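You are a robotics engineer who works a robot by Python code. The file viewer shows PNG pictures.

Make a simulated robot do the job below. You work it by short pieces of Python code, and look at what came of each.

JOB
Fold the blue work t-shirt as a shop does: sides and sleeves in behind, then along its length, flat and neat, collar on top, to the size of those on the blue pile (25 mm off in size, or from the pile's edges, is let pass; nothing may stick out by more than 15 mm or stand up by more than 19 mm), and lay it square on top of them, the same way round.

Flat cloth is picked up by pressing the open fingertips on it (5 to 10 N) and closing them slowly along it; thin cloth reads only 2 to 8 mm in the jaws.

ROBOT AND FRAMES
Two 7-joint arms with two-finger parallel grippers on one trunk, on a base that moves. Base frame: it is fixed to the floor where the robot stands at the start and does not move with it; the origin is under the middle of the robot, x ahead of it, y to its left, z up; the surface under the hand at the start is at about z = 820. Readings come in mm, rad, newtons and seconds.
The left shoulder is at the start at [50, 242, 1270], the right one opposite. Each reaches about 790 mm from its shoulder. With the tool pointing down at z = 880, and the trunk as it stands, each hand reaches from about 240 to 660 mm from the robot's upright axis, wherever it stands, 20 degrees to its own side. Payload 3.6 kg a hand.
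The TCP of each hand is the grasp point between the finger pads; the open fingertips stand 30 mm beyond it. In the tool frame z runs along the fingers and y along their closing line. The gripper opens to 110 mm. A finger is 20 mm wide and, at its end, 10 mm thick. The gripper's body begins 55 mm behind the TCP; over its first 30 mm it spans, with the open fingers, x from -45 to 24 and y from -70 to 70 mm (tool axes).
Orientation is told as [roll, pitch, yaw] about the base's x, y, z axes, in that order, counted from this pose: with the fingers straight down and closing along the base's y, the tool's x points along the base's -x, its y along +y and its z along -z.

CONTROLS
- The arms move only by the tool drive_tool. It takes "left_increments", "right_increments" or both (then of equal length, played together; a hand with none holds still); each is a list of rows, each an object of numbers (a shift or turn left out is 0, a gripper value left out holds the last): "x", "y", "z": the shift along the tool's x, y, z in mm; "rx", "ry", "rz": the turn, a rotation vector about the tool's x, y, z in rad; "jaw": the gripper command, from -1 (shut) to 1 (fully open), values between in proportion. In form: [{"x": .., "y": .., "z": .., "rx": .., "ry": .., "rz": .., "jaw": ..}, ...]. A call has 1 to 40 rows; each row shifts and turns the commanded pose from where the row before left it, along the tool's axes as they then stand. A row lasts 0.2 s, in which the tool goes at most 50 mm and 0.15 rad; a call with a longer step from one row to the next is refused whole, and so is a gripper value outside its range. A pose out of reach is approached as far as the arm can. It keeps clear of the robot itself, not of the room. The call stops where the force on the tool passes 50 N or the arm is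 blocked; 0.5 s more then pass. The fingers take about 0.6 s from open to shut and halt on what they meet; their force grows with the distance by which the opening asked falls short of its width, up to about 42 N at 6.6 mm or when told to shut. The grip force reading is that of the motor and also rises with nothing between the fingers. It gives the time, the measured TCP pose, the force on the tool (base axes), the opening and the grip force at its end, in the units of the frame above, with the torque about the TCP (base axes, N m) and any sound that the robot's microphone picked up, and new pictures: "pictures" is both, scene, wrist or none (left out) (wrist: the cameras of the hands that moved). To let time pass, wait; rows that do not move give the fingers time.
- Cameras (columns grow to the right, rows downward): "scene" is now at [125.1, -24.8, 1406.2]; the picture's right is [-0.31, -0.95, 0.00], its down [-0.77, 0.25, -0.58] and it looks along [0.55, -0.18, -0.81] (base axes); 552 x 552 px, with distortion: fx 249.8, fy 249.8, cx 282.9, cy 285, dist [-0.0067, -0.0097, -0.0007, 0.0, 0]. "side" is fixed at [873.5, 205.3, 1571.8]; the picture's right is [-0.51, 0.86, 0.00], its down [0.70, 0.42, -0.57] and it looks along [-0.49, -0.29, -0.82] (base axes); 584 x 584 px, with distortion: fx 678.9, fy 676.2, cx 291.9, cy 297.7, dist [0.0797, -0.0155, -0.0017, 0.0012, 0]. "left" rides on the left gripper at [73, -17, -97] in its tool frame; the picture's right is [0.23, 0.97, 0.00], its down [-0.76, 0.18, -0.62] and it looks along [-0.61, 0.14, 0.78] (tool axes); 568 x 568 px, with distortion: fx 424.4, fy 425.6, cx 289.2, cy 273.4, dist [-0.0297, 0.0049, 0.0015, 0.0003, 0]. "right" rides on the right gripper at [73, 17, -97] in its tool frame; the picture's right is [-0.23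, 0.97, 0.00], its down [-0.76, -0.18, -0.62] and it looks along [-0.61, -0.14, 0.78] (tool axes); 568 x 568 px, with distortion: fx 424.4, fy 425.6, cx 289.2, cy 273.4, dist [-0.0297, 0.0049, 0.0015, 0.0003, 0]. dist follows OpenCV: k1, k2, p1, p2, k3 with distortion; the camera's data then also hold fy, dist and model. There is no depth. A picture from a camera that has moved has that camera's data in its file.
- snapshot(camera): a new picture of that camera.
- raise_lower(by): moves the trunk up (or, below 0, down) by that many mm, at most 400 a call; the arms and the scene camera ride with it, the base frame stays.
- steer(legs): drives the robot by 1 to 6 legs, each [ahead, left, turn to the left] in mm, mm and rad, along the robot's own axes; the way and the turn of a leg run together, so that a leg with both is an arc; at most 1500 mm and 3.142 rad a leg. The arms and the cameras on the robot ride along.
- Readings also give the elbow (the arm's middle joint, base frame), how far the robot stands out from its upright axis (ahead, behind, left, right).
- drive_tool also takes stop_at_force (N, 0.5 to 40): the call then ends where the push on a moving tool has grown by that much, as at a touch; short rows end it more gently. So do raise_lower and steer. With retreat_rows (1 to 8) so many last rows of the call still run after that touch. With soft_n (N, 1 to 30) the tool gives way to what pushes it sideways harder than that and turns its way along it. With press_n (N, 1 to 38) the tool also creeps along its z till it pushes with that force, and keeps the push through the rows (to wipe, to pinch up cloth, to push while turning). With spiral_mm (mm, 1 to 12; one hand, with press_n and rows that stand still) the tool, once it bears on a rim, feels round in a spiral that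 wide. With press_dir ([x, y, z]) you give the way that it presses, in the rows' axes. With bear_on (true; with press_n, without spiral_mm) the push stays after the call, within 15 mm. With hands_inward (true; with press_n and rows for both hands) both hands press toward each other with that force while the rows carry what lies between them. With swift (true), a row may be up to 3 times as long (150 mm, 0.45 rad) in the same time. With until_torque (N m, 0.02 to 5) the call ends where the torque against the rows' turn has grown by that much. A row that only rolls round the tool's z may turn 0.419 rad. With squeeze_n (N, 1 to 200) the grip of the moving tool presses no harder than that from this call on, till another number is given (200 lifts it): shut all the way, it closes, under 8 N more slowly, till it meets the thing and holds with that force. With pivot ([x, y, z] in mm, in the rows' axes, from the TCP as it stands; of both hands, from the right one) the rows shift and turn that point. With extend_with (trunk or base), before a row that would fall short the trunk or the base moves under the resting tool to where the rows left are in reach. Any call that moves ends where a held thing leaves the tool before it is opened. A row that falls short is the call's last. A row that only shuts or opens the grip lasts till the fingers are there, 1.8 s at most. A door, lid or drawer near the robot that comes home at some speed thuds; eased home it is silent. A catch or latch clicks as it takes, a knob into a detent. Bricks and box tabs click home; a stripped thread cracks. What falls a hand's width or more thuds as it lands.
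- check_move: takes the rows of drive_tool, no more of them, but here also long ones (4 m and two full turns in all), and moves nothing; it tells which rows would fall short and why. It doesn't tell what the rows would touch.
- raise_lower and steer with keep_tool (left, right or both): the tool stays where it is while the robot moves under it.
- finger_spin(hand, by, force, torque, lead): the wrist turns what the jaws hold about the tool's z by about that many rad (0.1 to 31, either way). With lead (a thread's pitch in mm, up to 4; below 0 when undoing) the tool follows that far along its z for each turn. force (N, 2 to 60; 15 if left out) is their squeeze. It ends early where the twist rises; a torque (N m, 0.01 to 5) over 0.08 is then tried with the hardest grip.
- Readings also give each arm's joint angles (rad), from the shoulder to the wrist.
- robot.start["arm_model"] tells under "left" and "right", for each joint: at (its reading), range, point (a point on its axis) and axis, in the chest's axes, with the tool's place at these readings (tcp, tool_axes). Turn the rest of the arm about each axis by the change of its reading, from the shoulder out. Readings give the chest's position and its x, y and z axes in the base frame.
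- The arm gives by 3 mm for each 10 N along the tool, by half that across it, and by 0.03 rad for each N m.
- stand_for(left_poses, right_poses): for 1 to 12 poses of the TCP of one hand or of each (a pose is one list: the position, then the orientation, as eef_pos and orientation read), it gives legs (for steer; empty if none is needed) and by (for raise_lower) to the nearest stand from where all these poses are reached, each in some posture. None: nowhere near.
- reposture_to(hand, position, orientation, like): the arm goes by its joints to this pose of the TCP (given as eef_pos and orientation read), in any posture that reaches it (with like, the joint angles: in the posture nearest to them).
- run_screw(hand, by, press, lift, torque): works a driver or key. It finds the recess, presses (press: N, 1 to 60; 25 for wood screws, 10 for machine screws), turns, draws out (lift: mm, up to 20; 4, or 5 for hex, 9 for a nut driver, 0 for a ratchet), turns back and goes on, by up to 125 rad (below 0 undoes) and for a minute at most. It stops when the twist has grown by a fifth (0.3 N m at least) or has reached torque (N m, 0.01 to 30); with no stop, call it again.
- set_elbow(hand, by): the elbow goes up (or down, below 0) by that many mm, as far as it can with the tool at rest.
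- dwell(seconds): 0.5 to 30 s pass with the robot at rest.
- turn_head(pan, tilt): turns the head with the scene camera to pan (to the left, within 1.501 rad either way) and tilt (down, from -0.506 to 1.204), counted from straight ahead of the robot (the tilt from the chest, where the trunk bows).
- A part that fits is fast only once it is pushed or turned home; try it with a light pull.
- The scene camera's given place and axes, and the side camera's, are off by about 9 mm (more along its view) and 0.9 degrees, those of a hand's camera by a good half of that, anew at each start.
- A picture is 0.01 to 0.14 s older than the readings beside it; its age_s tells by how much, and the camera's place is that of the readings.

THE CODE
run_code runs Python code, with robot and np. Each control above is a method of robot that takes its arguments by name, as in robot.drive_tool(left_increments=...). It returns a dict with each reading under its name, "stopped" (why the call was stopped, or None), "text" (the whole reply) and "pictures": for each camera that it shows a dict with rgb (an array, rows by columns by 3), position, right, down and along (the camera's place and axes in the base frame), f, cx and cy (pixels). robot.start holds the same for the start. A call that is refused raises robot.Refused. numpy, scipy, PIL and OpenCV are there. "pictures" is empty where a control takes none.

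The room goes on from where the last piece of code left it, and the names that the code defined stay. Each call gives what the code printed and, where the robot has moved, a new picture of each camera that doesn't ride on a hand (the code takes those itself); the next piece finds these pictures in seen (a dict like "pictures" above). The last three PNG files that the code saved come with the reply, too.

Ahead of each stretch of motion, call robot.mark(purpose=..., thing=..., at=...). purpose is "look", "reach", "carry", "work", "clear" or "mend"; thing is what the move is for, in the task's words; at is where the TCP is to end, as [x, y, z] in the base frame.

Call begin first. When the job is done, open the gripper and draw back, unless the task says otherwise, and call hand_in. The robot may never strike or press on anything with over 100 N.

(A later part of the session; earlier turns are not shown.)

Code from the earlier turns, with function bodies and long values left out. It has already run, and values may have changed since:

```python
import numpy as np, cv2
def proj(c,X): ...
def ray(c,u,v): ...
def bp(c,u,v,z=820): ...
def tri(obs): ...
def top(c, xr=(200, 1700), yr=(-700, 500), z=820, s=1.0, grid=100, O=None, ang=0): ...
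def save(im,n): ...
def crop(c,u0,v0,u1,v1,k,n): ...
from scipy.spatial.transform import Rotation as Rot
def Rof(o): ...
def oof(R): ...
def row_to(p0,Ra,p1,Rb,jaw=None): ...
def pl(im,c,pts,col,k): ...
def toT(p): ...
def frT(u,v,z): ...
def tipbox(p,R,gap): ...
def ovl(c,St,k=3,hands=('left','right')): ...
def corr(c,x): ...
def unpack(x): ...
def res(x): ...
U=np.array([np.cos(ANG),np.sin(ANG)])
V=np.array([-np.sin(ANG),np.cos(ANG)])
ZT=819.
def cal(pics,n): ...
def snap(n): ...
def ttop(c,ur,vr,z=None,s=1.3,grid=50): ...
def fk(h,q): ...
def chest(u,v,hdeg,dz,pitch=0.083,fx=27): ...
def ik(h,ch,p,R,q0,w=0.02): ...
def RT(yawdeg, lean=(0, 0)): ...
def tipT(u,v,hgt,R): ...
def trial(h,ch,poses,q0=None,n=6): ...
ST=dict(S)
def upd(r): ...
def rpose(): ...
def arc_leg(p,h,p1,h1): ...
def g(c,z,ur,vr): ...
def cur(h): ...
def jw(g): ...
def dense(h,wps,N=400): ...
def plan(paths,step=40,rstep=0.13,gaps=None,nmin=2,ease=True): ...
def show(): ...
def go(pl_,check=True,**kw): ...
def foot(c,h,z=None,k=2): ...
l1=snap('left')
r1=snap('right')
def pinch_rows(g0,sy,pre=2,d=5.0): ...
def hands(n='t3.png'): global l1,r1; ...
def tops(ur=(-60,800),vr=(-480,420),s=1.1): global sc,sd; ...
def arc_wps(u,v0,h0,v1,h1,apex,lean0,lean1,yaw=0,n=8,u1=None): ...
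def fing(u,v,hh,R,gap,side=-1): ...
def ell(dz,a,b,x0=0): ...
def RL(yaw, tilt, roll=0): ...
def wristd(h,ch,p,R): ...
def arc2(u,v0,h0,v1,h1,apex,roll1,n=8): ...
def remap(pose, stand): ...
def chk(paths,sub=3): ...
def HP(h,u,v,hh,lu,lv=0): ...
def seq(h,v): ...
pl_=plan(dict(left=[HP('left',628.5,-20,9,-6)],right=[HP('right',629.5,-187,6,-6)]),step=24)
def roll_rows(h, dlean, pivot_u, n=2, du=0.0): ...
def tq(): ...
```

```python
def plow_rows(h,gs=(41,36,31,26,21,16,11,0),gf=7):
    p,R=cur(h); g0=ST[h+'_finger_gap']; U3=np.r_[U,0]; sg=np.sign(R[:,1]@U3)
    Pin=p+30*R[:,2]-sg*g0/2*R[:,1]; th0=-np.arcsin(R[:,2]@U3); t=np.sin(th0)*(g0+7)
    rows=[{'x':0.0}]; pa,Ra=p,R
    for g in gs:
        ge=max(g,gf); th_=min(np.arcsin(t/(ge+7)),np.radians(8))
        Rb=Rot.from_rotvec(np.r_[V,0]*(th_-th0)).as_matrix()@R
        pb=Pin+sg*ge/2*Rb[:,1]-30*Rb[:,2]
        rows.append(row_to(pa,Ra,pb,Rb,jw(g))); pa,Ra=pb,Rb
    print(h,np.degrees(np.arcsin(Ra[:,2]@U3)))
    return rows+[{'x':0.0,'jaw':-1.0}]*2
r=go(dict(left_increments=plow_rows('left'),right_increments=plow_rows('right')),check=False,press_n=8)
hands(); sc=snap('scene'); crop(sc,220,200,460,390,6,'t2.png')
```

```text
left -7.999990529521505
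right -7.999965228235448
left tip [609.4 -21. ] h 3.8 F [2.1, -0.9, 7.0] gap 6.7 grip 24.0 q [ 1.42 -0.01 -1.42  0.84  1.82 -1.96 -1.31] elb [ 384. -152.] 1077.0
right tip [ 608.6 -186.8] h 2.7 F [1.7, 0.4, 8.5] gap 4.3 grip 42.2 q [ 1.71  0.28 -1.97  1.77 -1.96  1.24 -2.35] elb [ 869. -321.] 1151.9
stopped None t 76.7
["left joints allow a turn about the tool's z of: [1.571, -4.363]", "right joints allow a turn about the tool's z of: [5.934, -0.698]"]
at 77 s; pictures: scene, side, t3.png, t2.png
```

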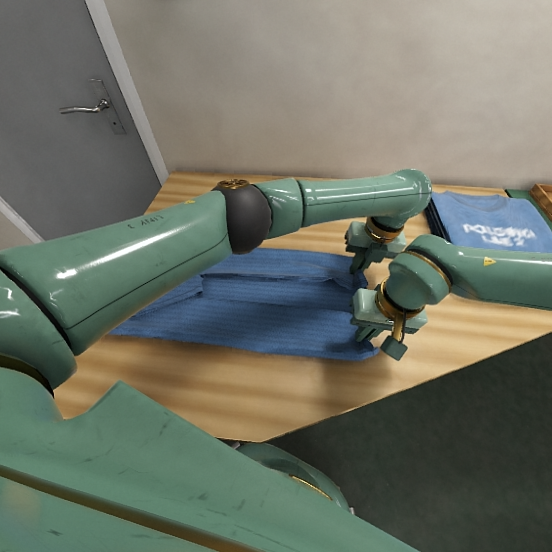

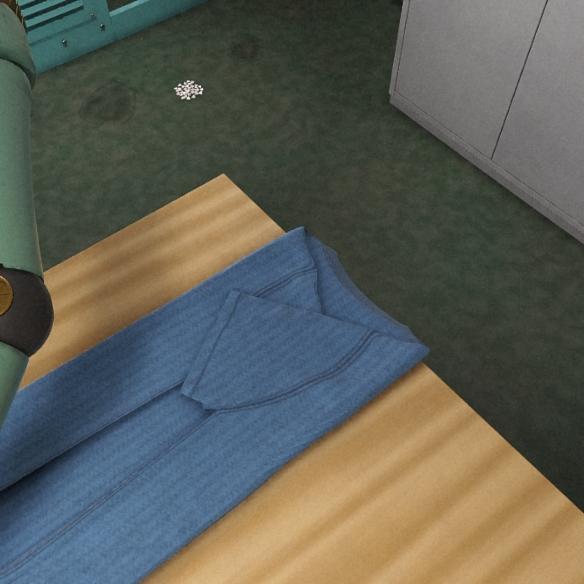

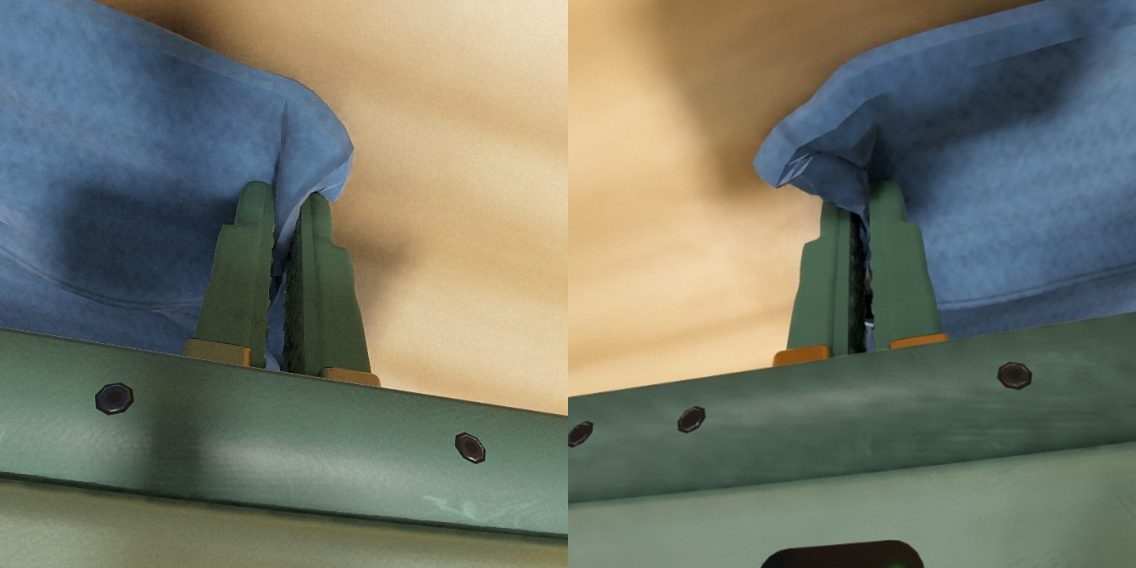

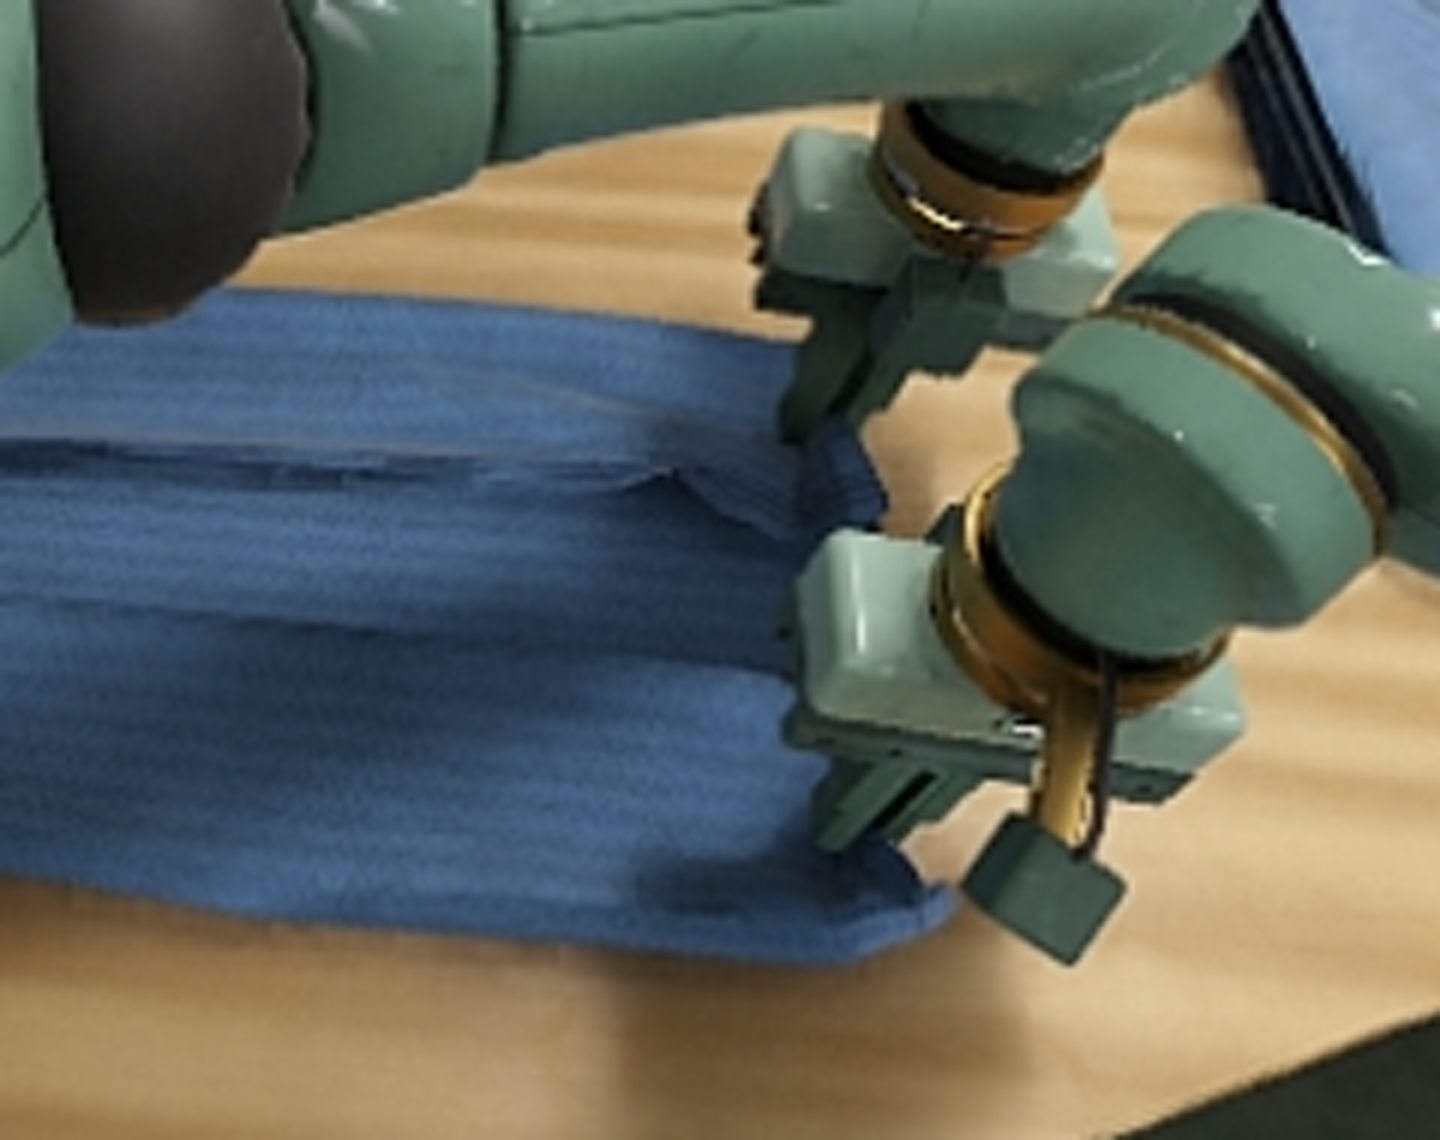

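```python
def hw(h,v): return [HP(h,590,v,42,-8),HP(h,530,v,118,-5),HP(h,440,v,205,0)]
robot.mark(purpose='work',thing='blue work t-shirt, fold the hem up to the collar',at=HP('left',10,-21,22,10)[0].tolist())
pl_=plan(dict(left=hw('left',-20),right=hw('right',-187.5)),step=28)
r=go(pl_)
hands(); sc=snap('scene'); sd=snap('side'); crop(sc,60,120,460,400,4,'t2.png')
```

```text
left tip [439.1 -18.4] h 202.3 F [-0.1, -0.4, -0.3] gap 6.5 grip 23.1 q [ 1.74  0.69 -1.35  1.65  2.41 -2.26 -1.01] elb [ 175. -118.] 1177.1
right tip [ 439.9 -187.6] h 202.0 F [0.1, 0.1, -0.7] gap 4.3 grip 42.2 q [ 2.12 -0.23 -1.7   1.46 -1.68  1.69 -2.38] elb [ 707. -294.] 1277.0
stopped None t 79.7
["left joints allow a turn about the tool's z of: [2.443, -4.712]", "right joints allow a turn about the tool's z of: [5.76, -0.524]"]
at 80 s; pictures: scene, side, t3.png, t2.png
```

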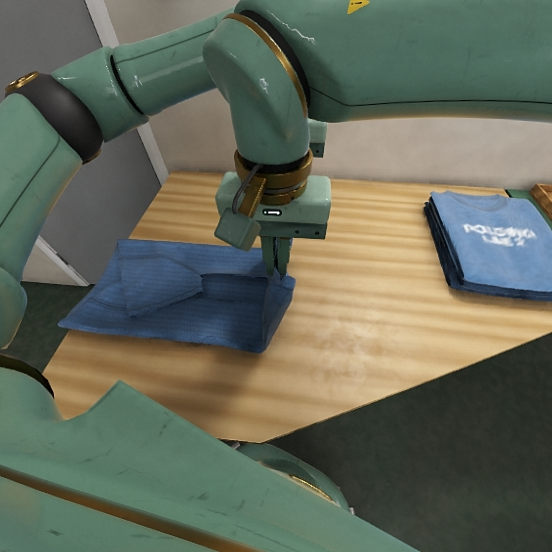

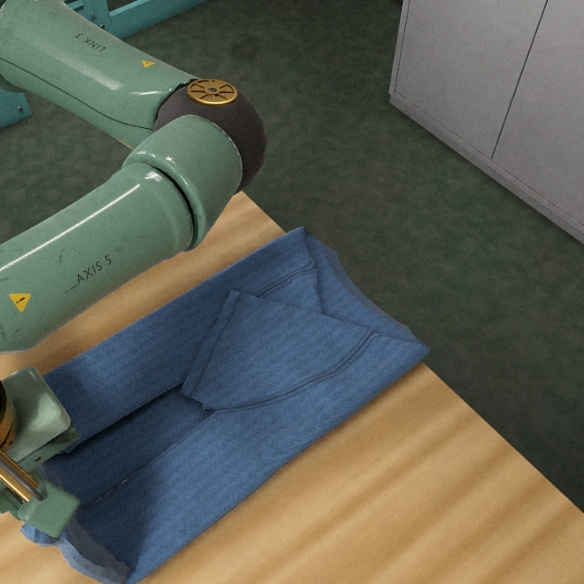

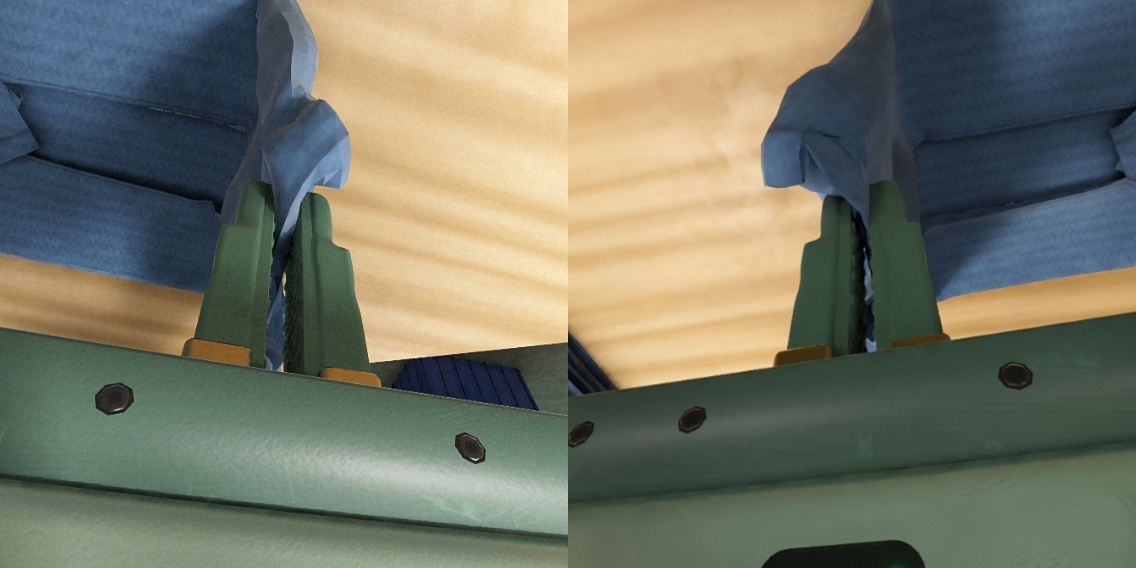

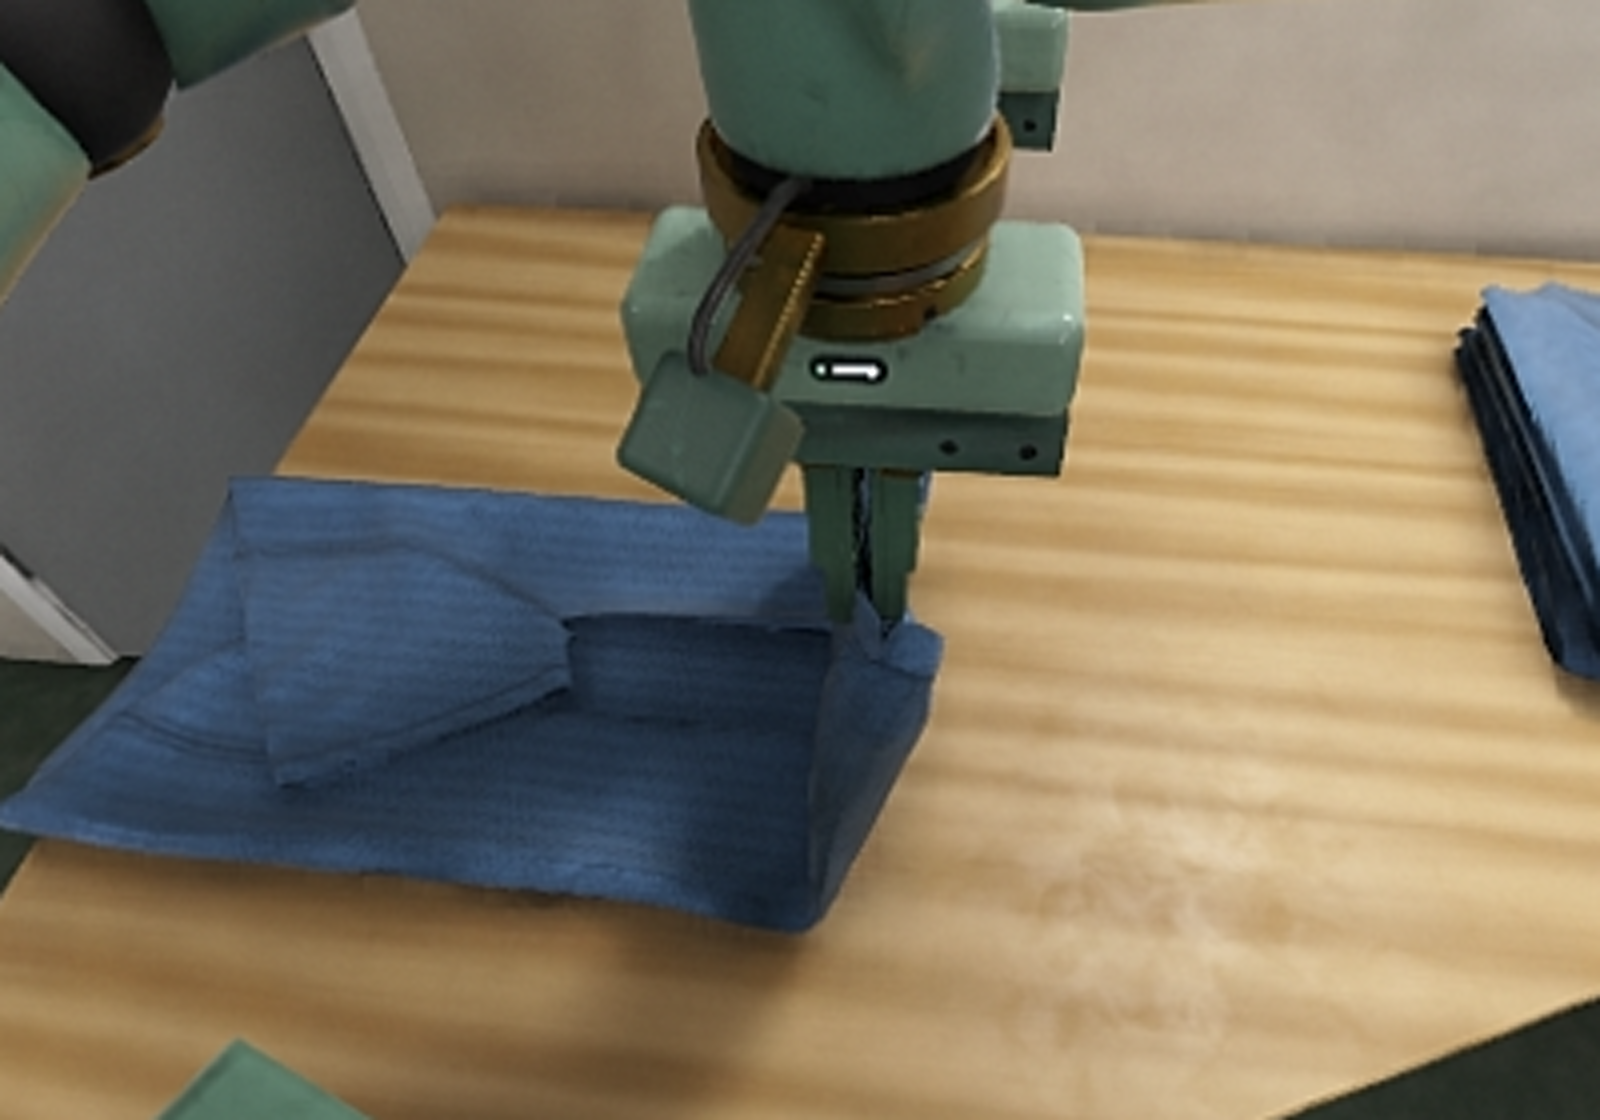

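```python
p,h=rpose()
r=upd(robot.steer(legs=[arc_leg(p,h,(p[0]-240,p[1]-1),h)])); print(r['stopped'],rpose()); show()
if r['stopped'] is None:
    p,h=rpose()
    r=upd(robot.steer(legs=[arc_leg(p,h,(-10,-577),h)],keep_tool='both')); print(r['stopped'],rpose()); show()
hands(); tops(ur=(-120,500),s=1.1)
```

```text
None (array([ 211.284, -579.252]), np.float64(1.2183205211468715))
left tip [198.9 -16.8] h 201.6 F [-0.3, -0.4, -0.5] gap 6.5 grip 23.6 q [ 1.74  0.69 -1.35  1.65  2.41 -2.26 -1.02] elb [ -64. -117.] 1176.0
right tip [ 200.1 -186.7] h 201.8 F [0.2, 0.3, -0.5] gap 4.3 grip 41.8 q [ 2.12 -0.23 -1.7   1.47 -1.68  1.69 -2.38] elb [ 469. -293.] 1277.0
stopped None t 82.8
None (array([  -9.507, -578.35 ]), np.float64(1.2213205211468716))
left tip [200.7 -17.2] h 201.6 F [-0.2, -0.5, -0.3] gap 6.5 grip 23.9 q [ 1.78 -0.08 -1.34  0.77  2.22 -2.21 -1.17] elb [ -52. -148.] 1189.9
right tip [ 201.7 -186.7] h 201.5 F [0.0, 0.2, -0.2] gap 4.3 grip 42.0 q [ 2.16  0.4  -1.84  1.85 -1.71  1.66 -2.63] elb [ 430. -359.] 1284.9
stopped None t 88.1
at 88 s; pictures: scene, side, t3.png, t1.png
```

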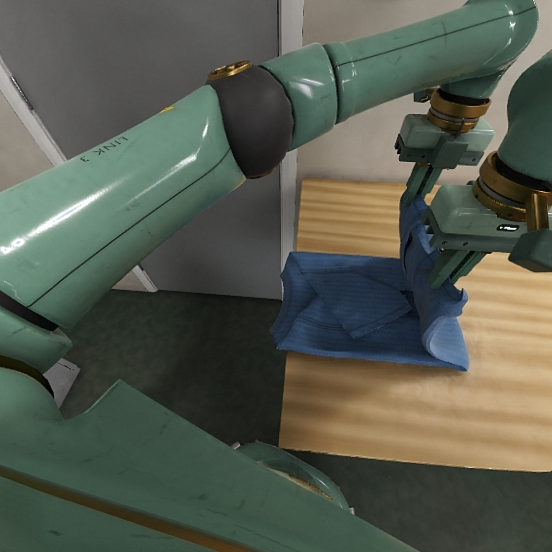

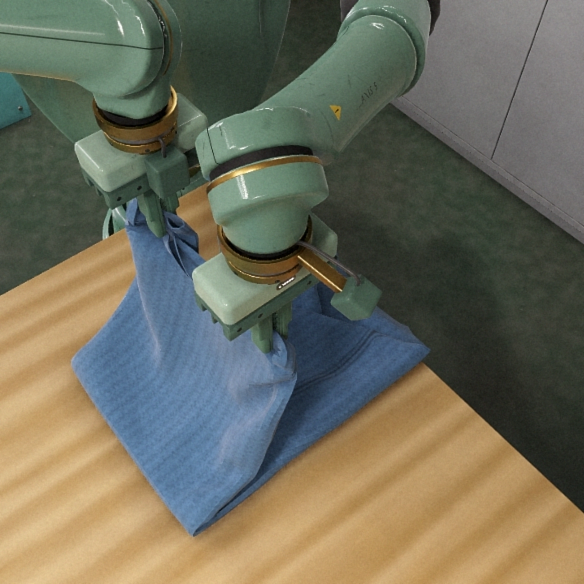

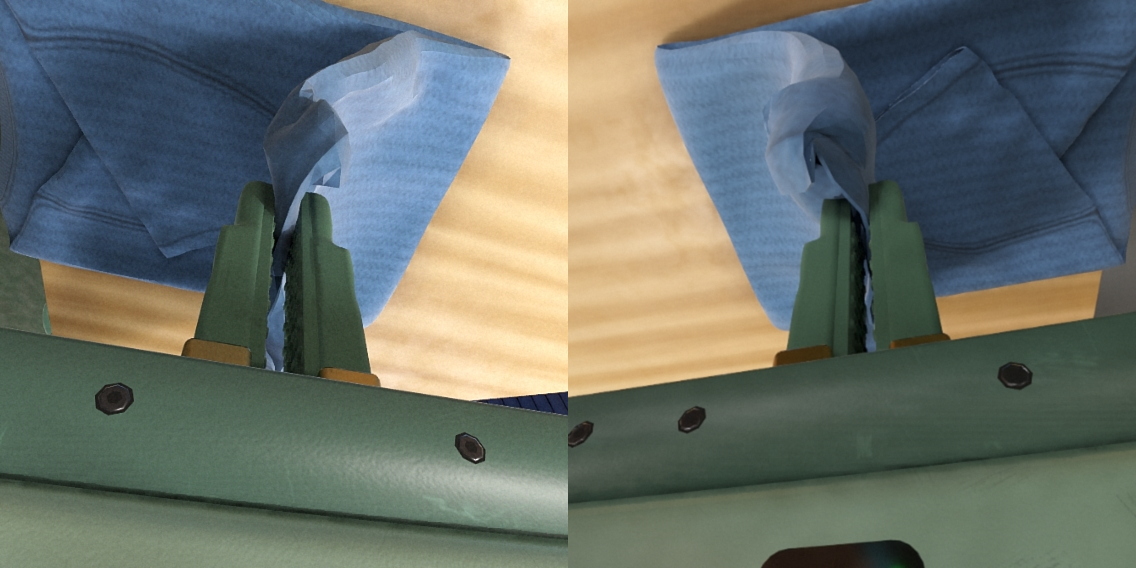

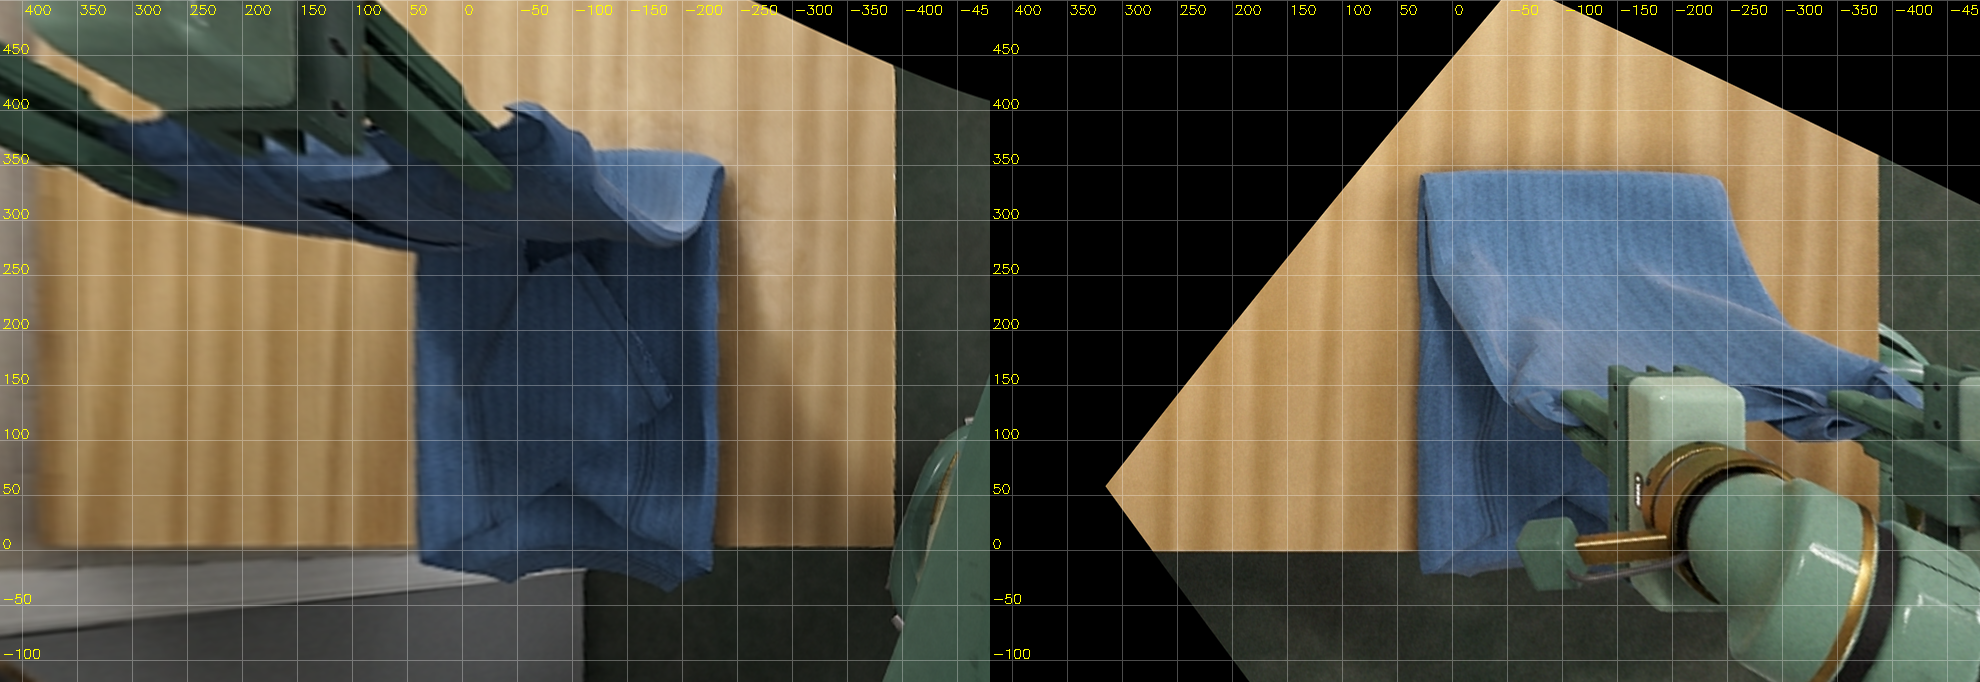

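```python
def hw(h,v): return [HP(h,125,v,160,3),HP(h,55,v,92,7),HP(h,16,v,26,10)]
pl_=plan(dict(left=hw('left',-16),right=hw('right',-185)),step=24)
r=go(pl_)
hands(); tops(ur=(-120,500),s=1.1); crop(sc,220,200,500,420,5,'t2.png')
```

```text
left tip [ 15.8 -15.9] h 26.0 F [0.2, -0.5, 0.0] gap 6.5 grip 23.3 q [ 1.24  0.66 -1.21  1.62  1.8  -1.77 -1.36] elb [-285. -138.] 1053.9
right tip [  15.4 -184.6] h 26.1 F [1.0, 0.0, 0.0] gap 4.3 grip 42.3 q [ 1.83 -0.33 -2.01  1.42 -1.89  1.53 -2.23] elb [ 226. -272.] 1183.0
stopped None t 91.5
["left joints allow a turn about the tool's z of: [1.571, -4.363]", "right joints allow a turn about the tool's z of: [5.585, -0.698]"]
at 92 s; pictures: scene, side, t3.png, t1.png, t2.png
```

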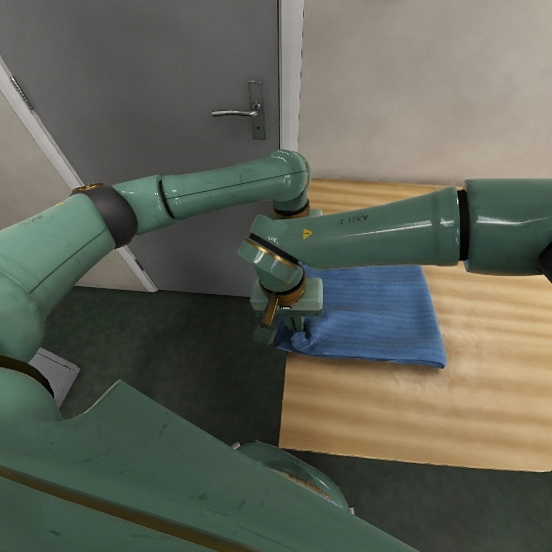

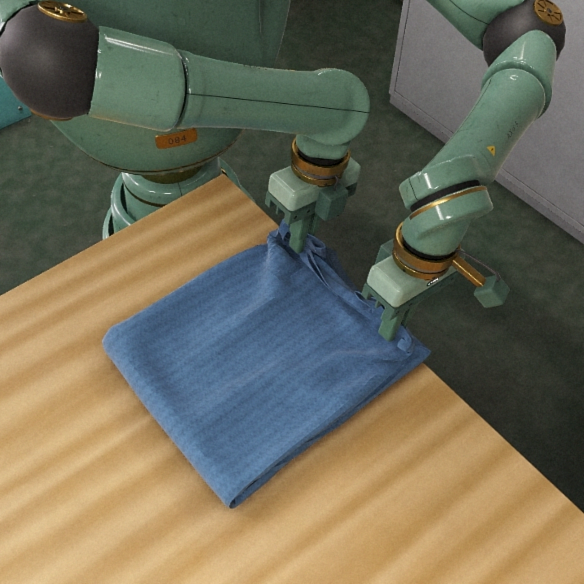

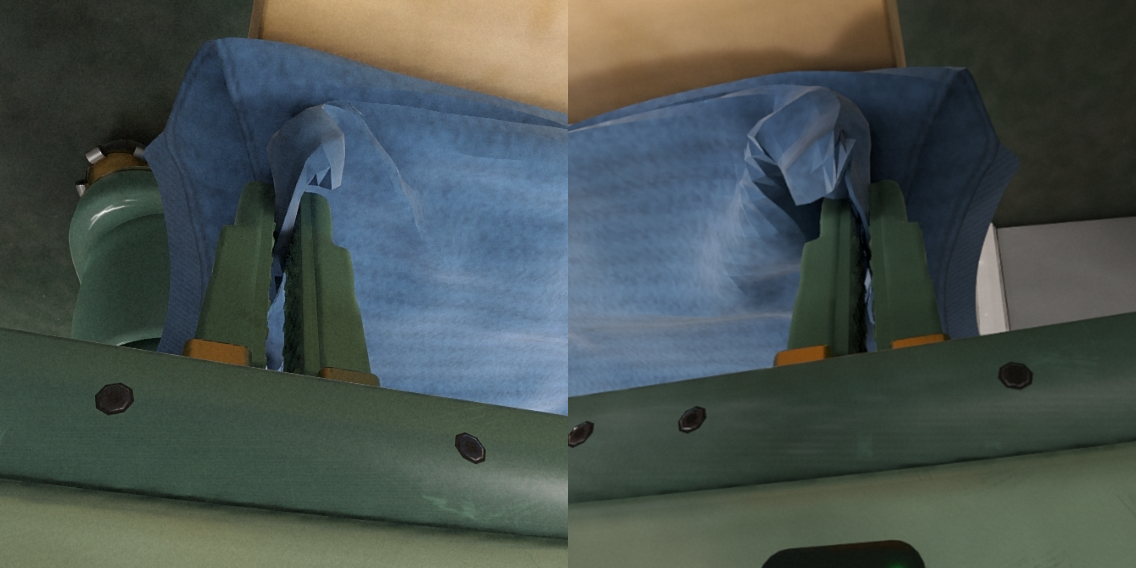

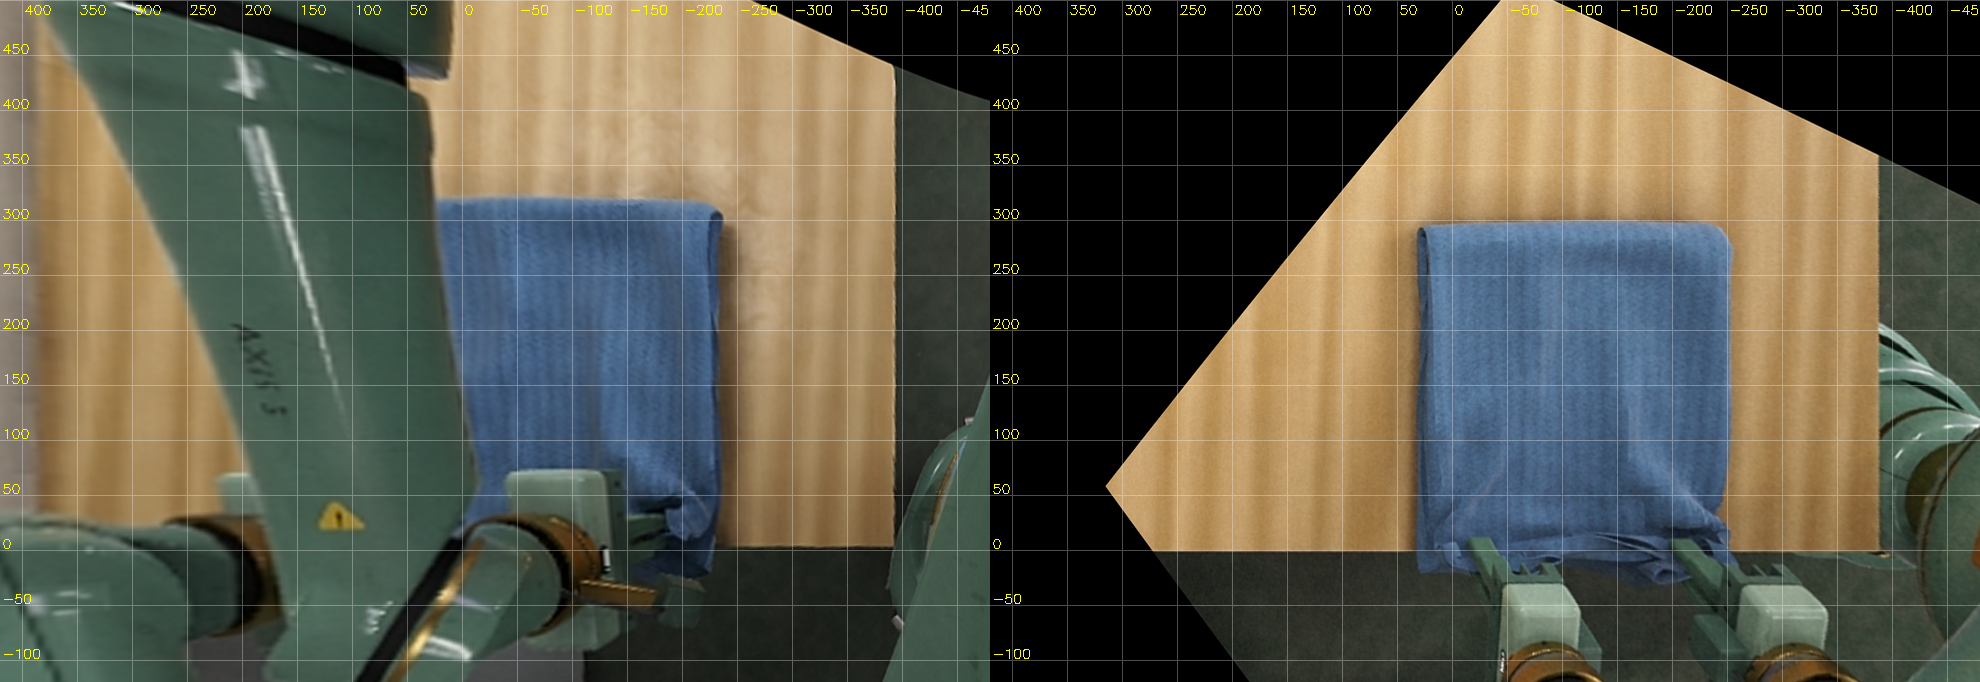

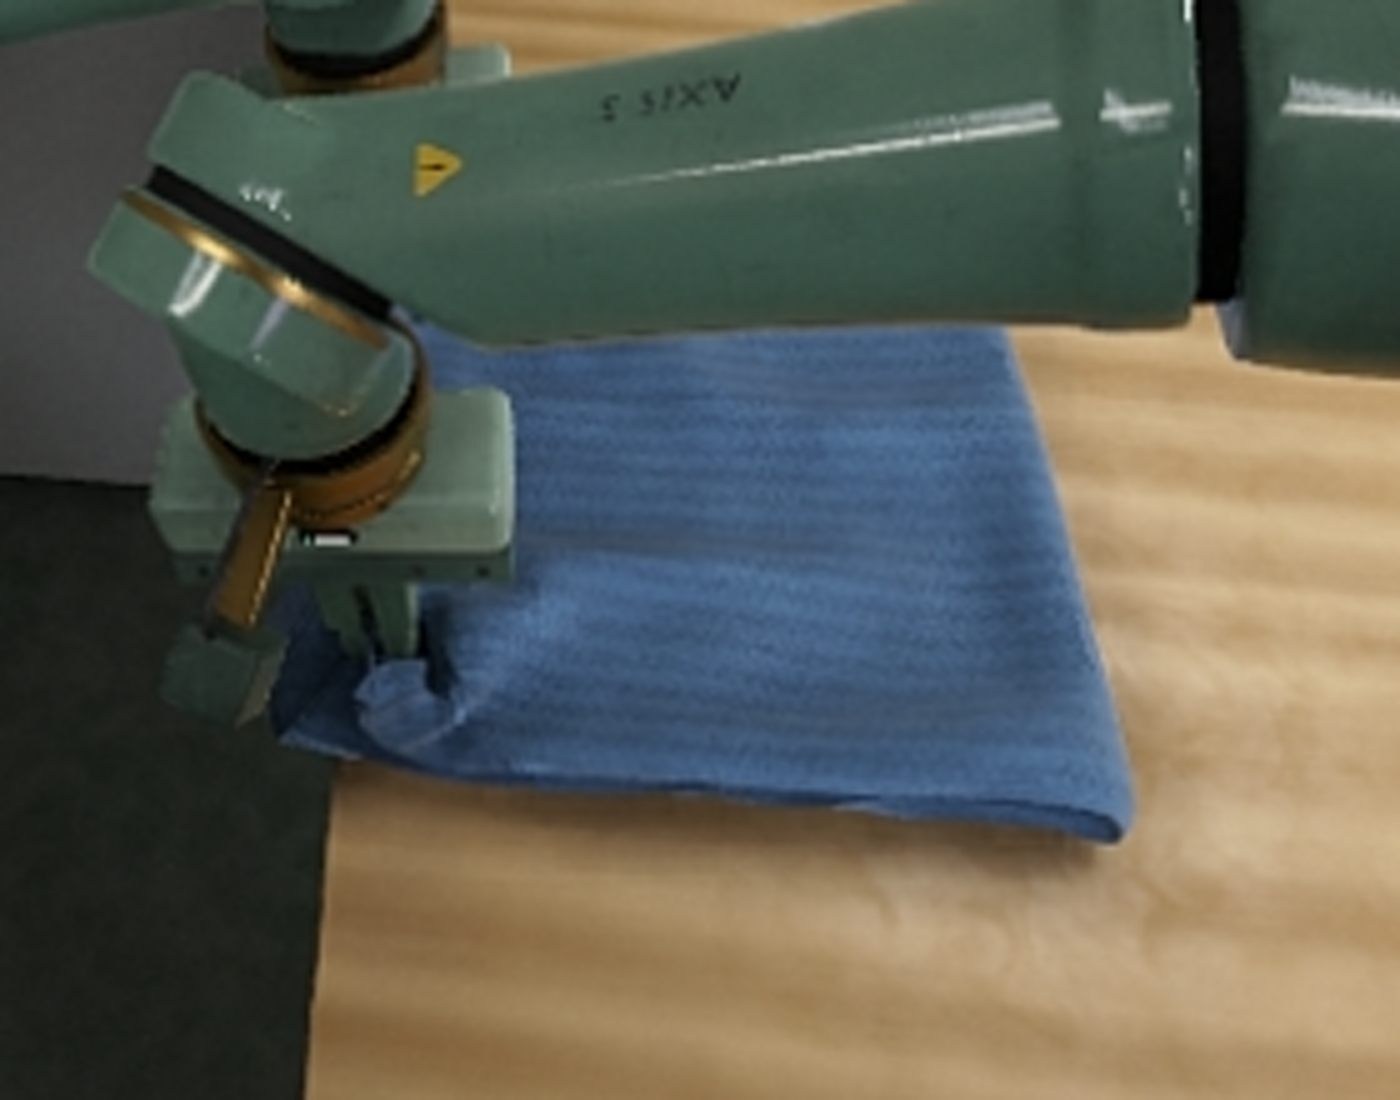

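```python
robot.mark(purpose='clear',thing='blue work t-shirt, hem',at=HP('left',-8,-16,30,3)[0].tolist())
pl_=plan(dict(left=[HP('left',-8,-16,30,3)],right=[HP('right',-8,-185,30,3)]),step=6,ease=False)
for k in pl_:
    n=len(pl_[k])
    for i,row in enumerate(pl_[k]): row['jaw']=jw(8+40*min(1,(i+1)/(n-1)))
r=go(pl_)
hands(); sd=snap('side'); sc=snap('scene'); crop(sd,230,190,450,410,6,'t2.png')
```

```text
left tip [ -7.9 -15.2] h 29.8 F [0.0, 0.0, -0.1] gap 48.5 grip 0.1 q [ 1.3   0.66 -1.27  1.62  1.86 -1.9  -1.28] elb [-285. -133.] 1067.1
right tip [  -7.6 -185.2] h 29.9 F [0.1, 0.1, 0.0] gap 48.5 grip 0.1 q [ 1.79 -0.3  -1.96  1.44 -1.89  1.46 -2.2 ] elb [ 236. -272.] 1175.1
stopped None t 93.1
["left joints allow a turn about the tool's z of: [1.745, -4.363]", "right joints allow a turn about the tool's z of: [5.585, -0.698]"]
at 93 s; pictures: scene, side, t3.png, t2.png
```

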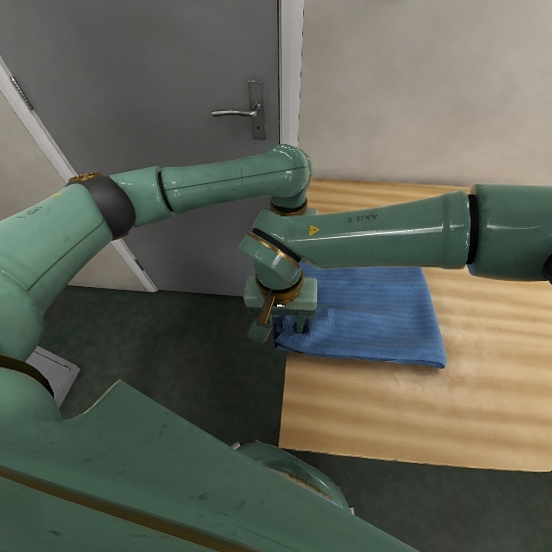

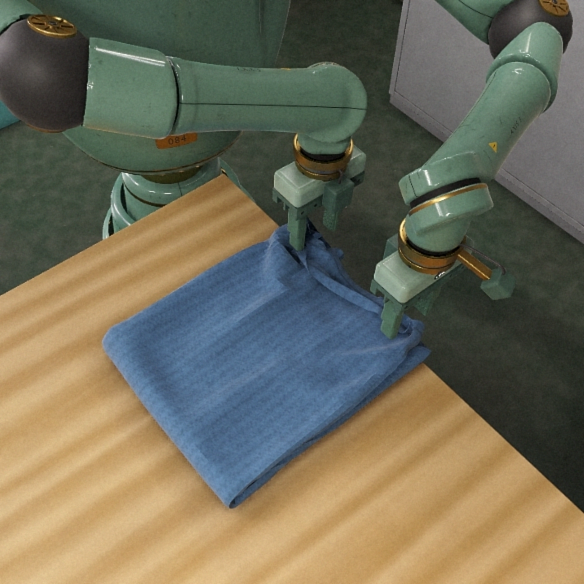

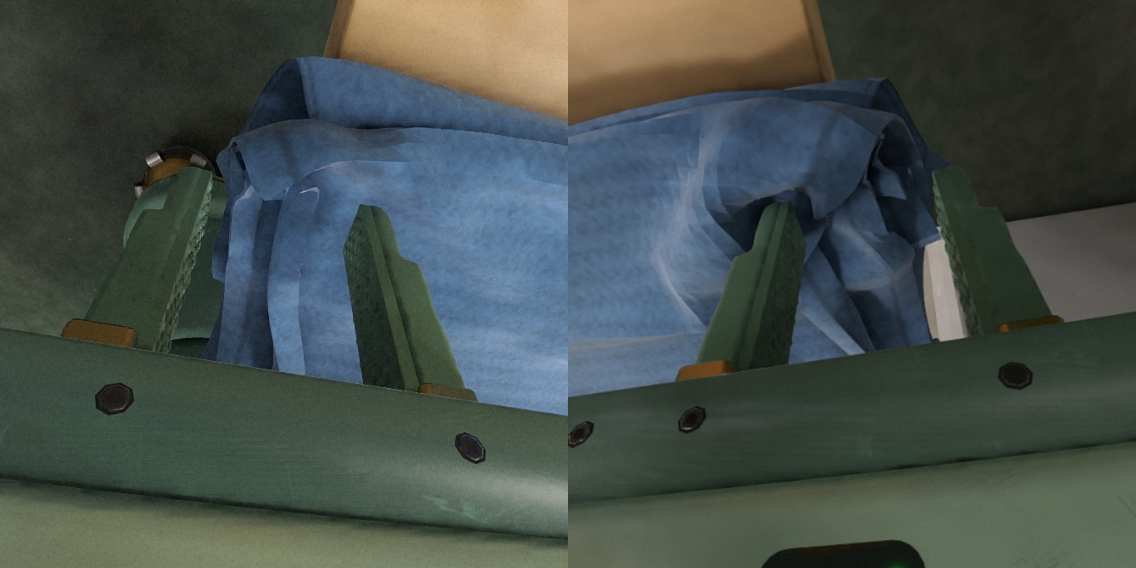

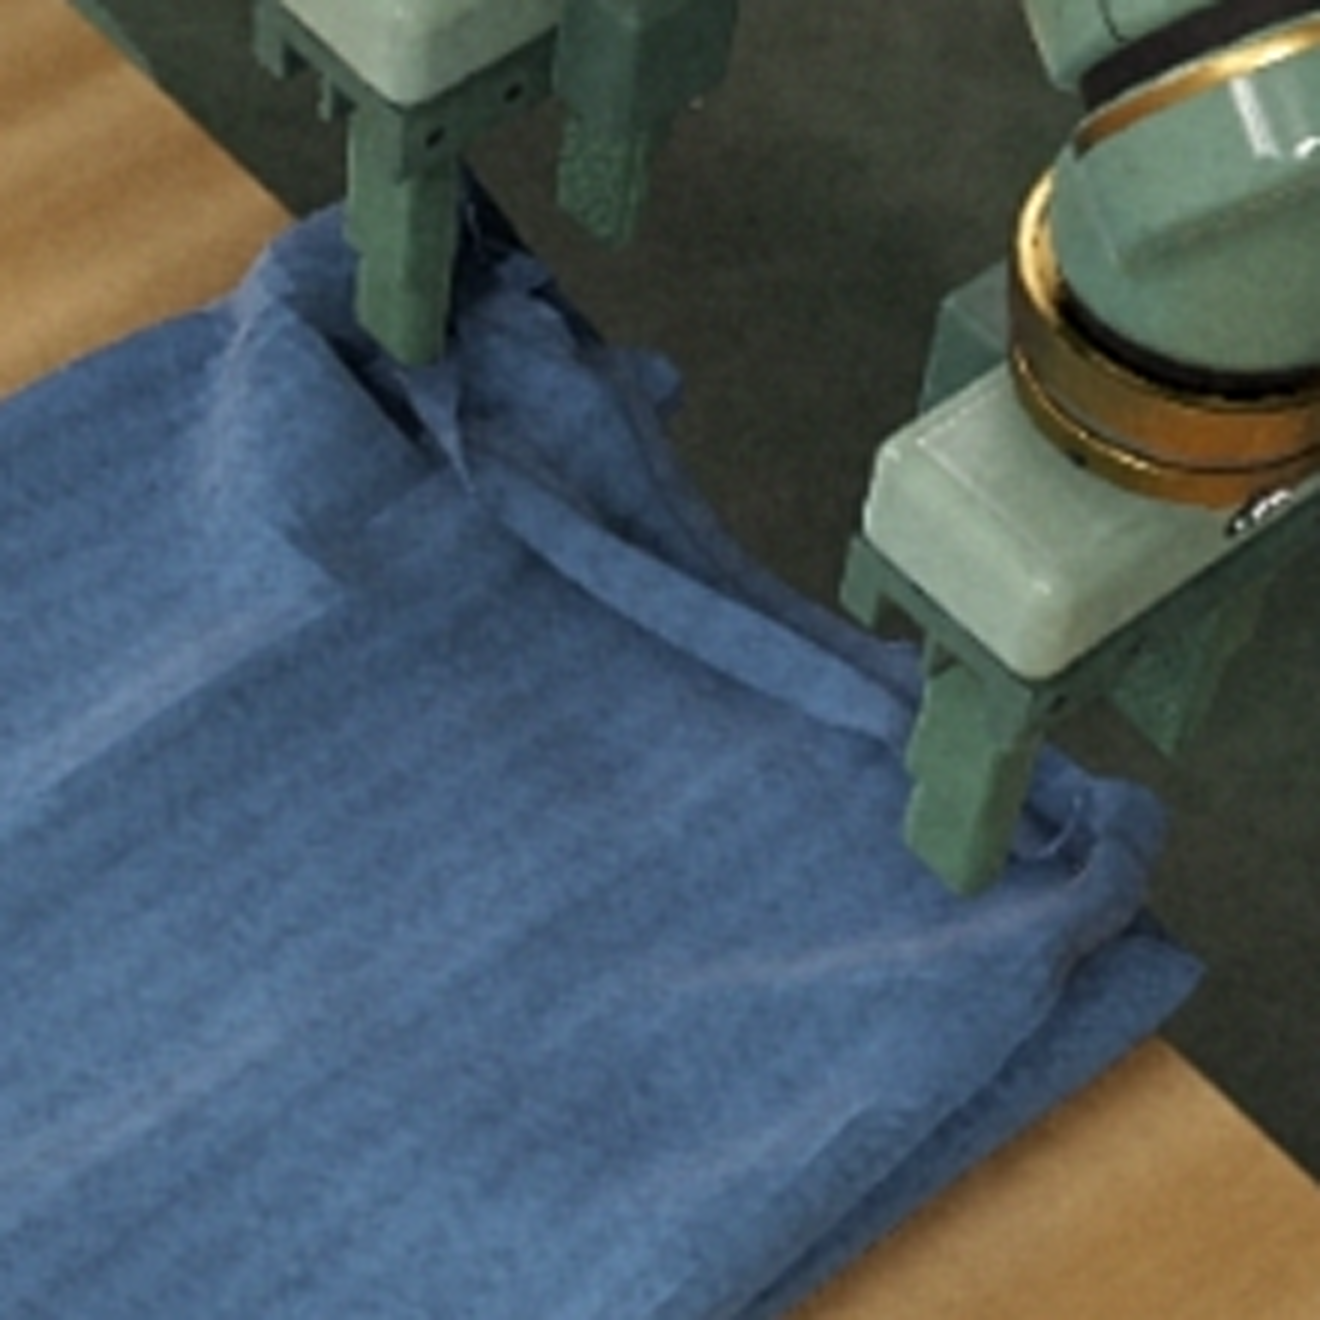

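```python
crop(r1,0,50,420,380,4,'t1.png'); crop(l1,180,30,568,390,4,'t2.png')
save(np.vstack([ttop(c,(-60,110),(-270,60),z=ZT+20,s=3.2,grid=20) for c in (r1,l1,sd)]),'t3.png')
```

```text
at 93 s; pictures: t1.png, t2.png, t3.png
```

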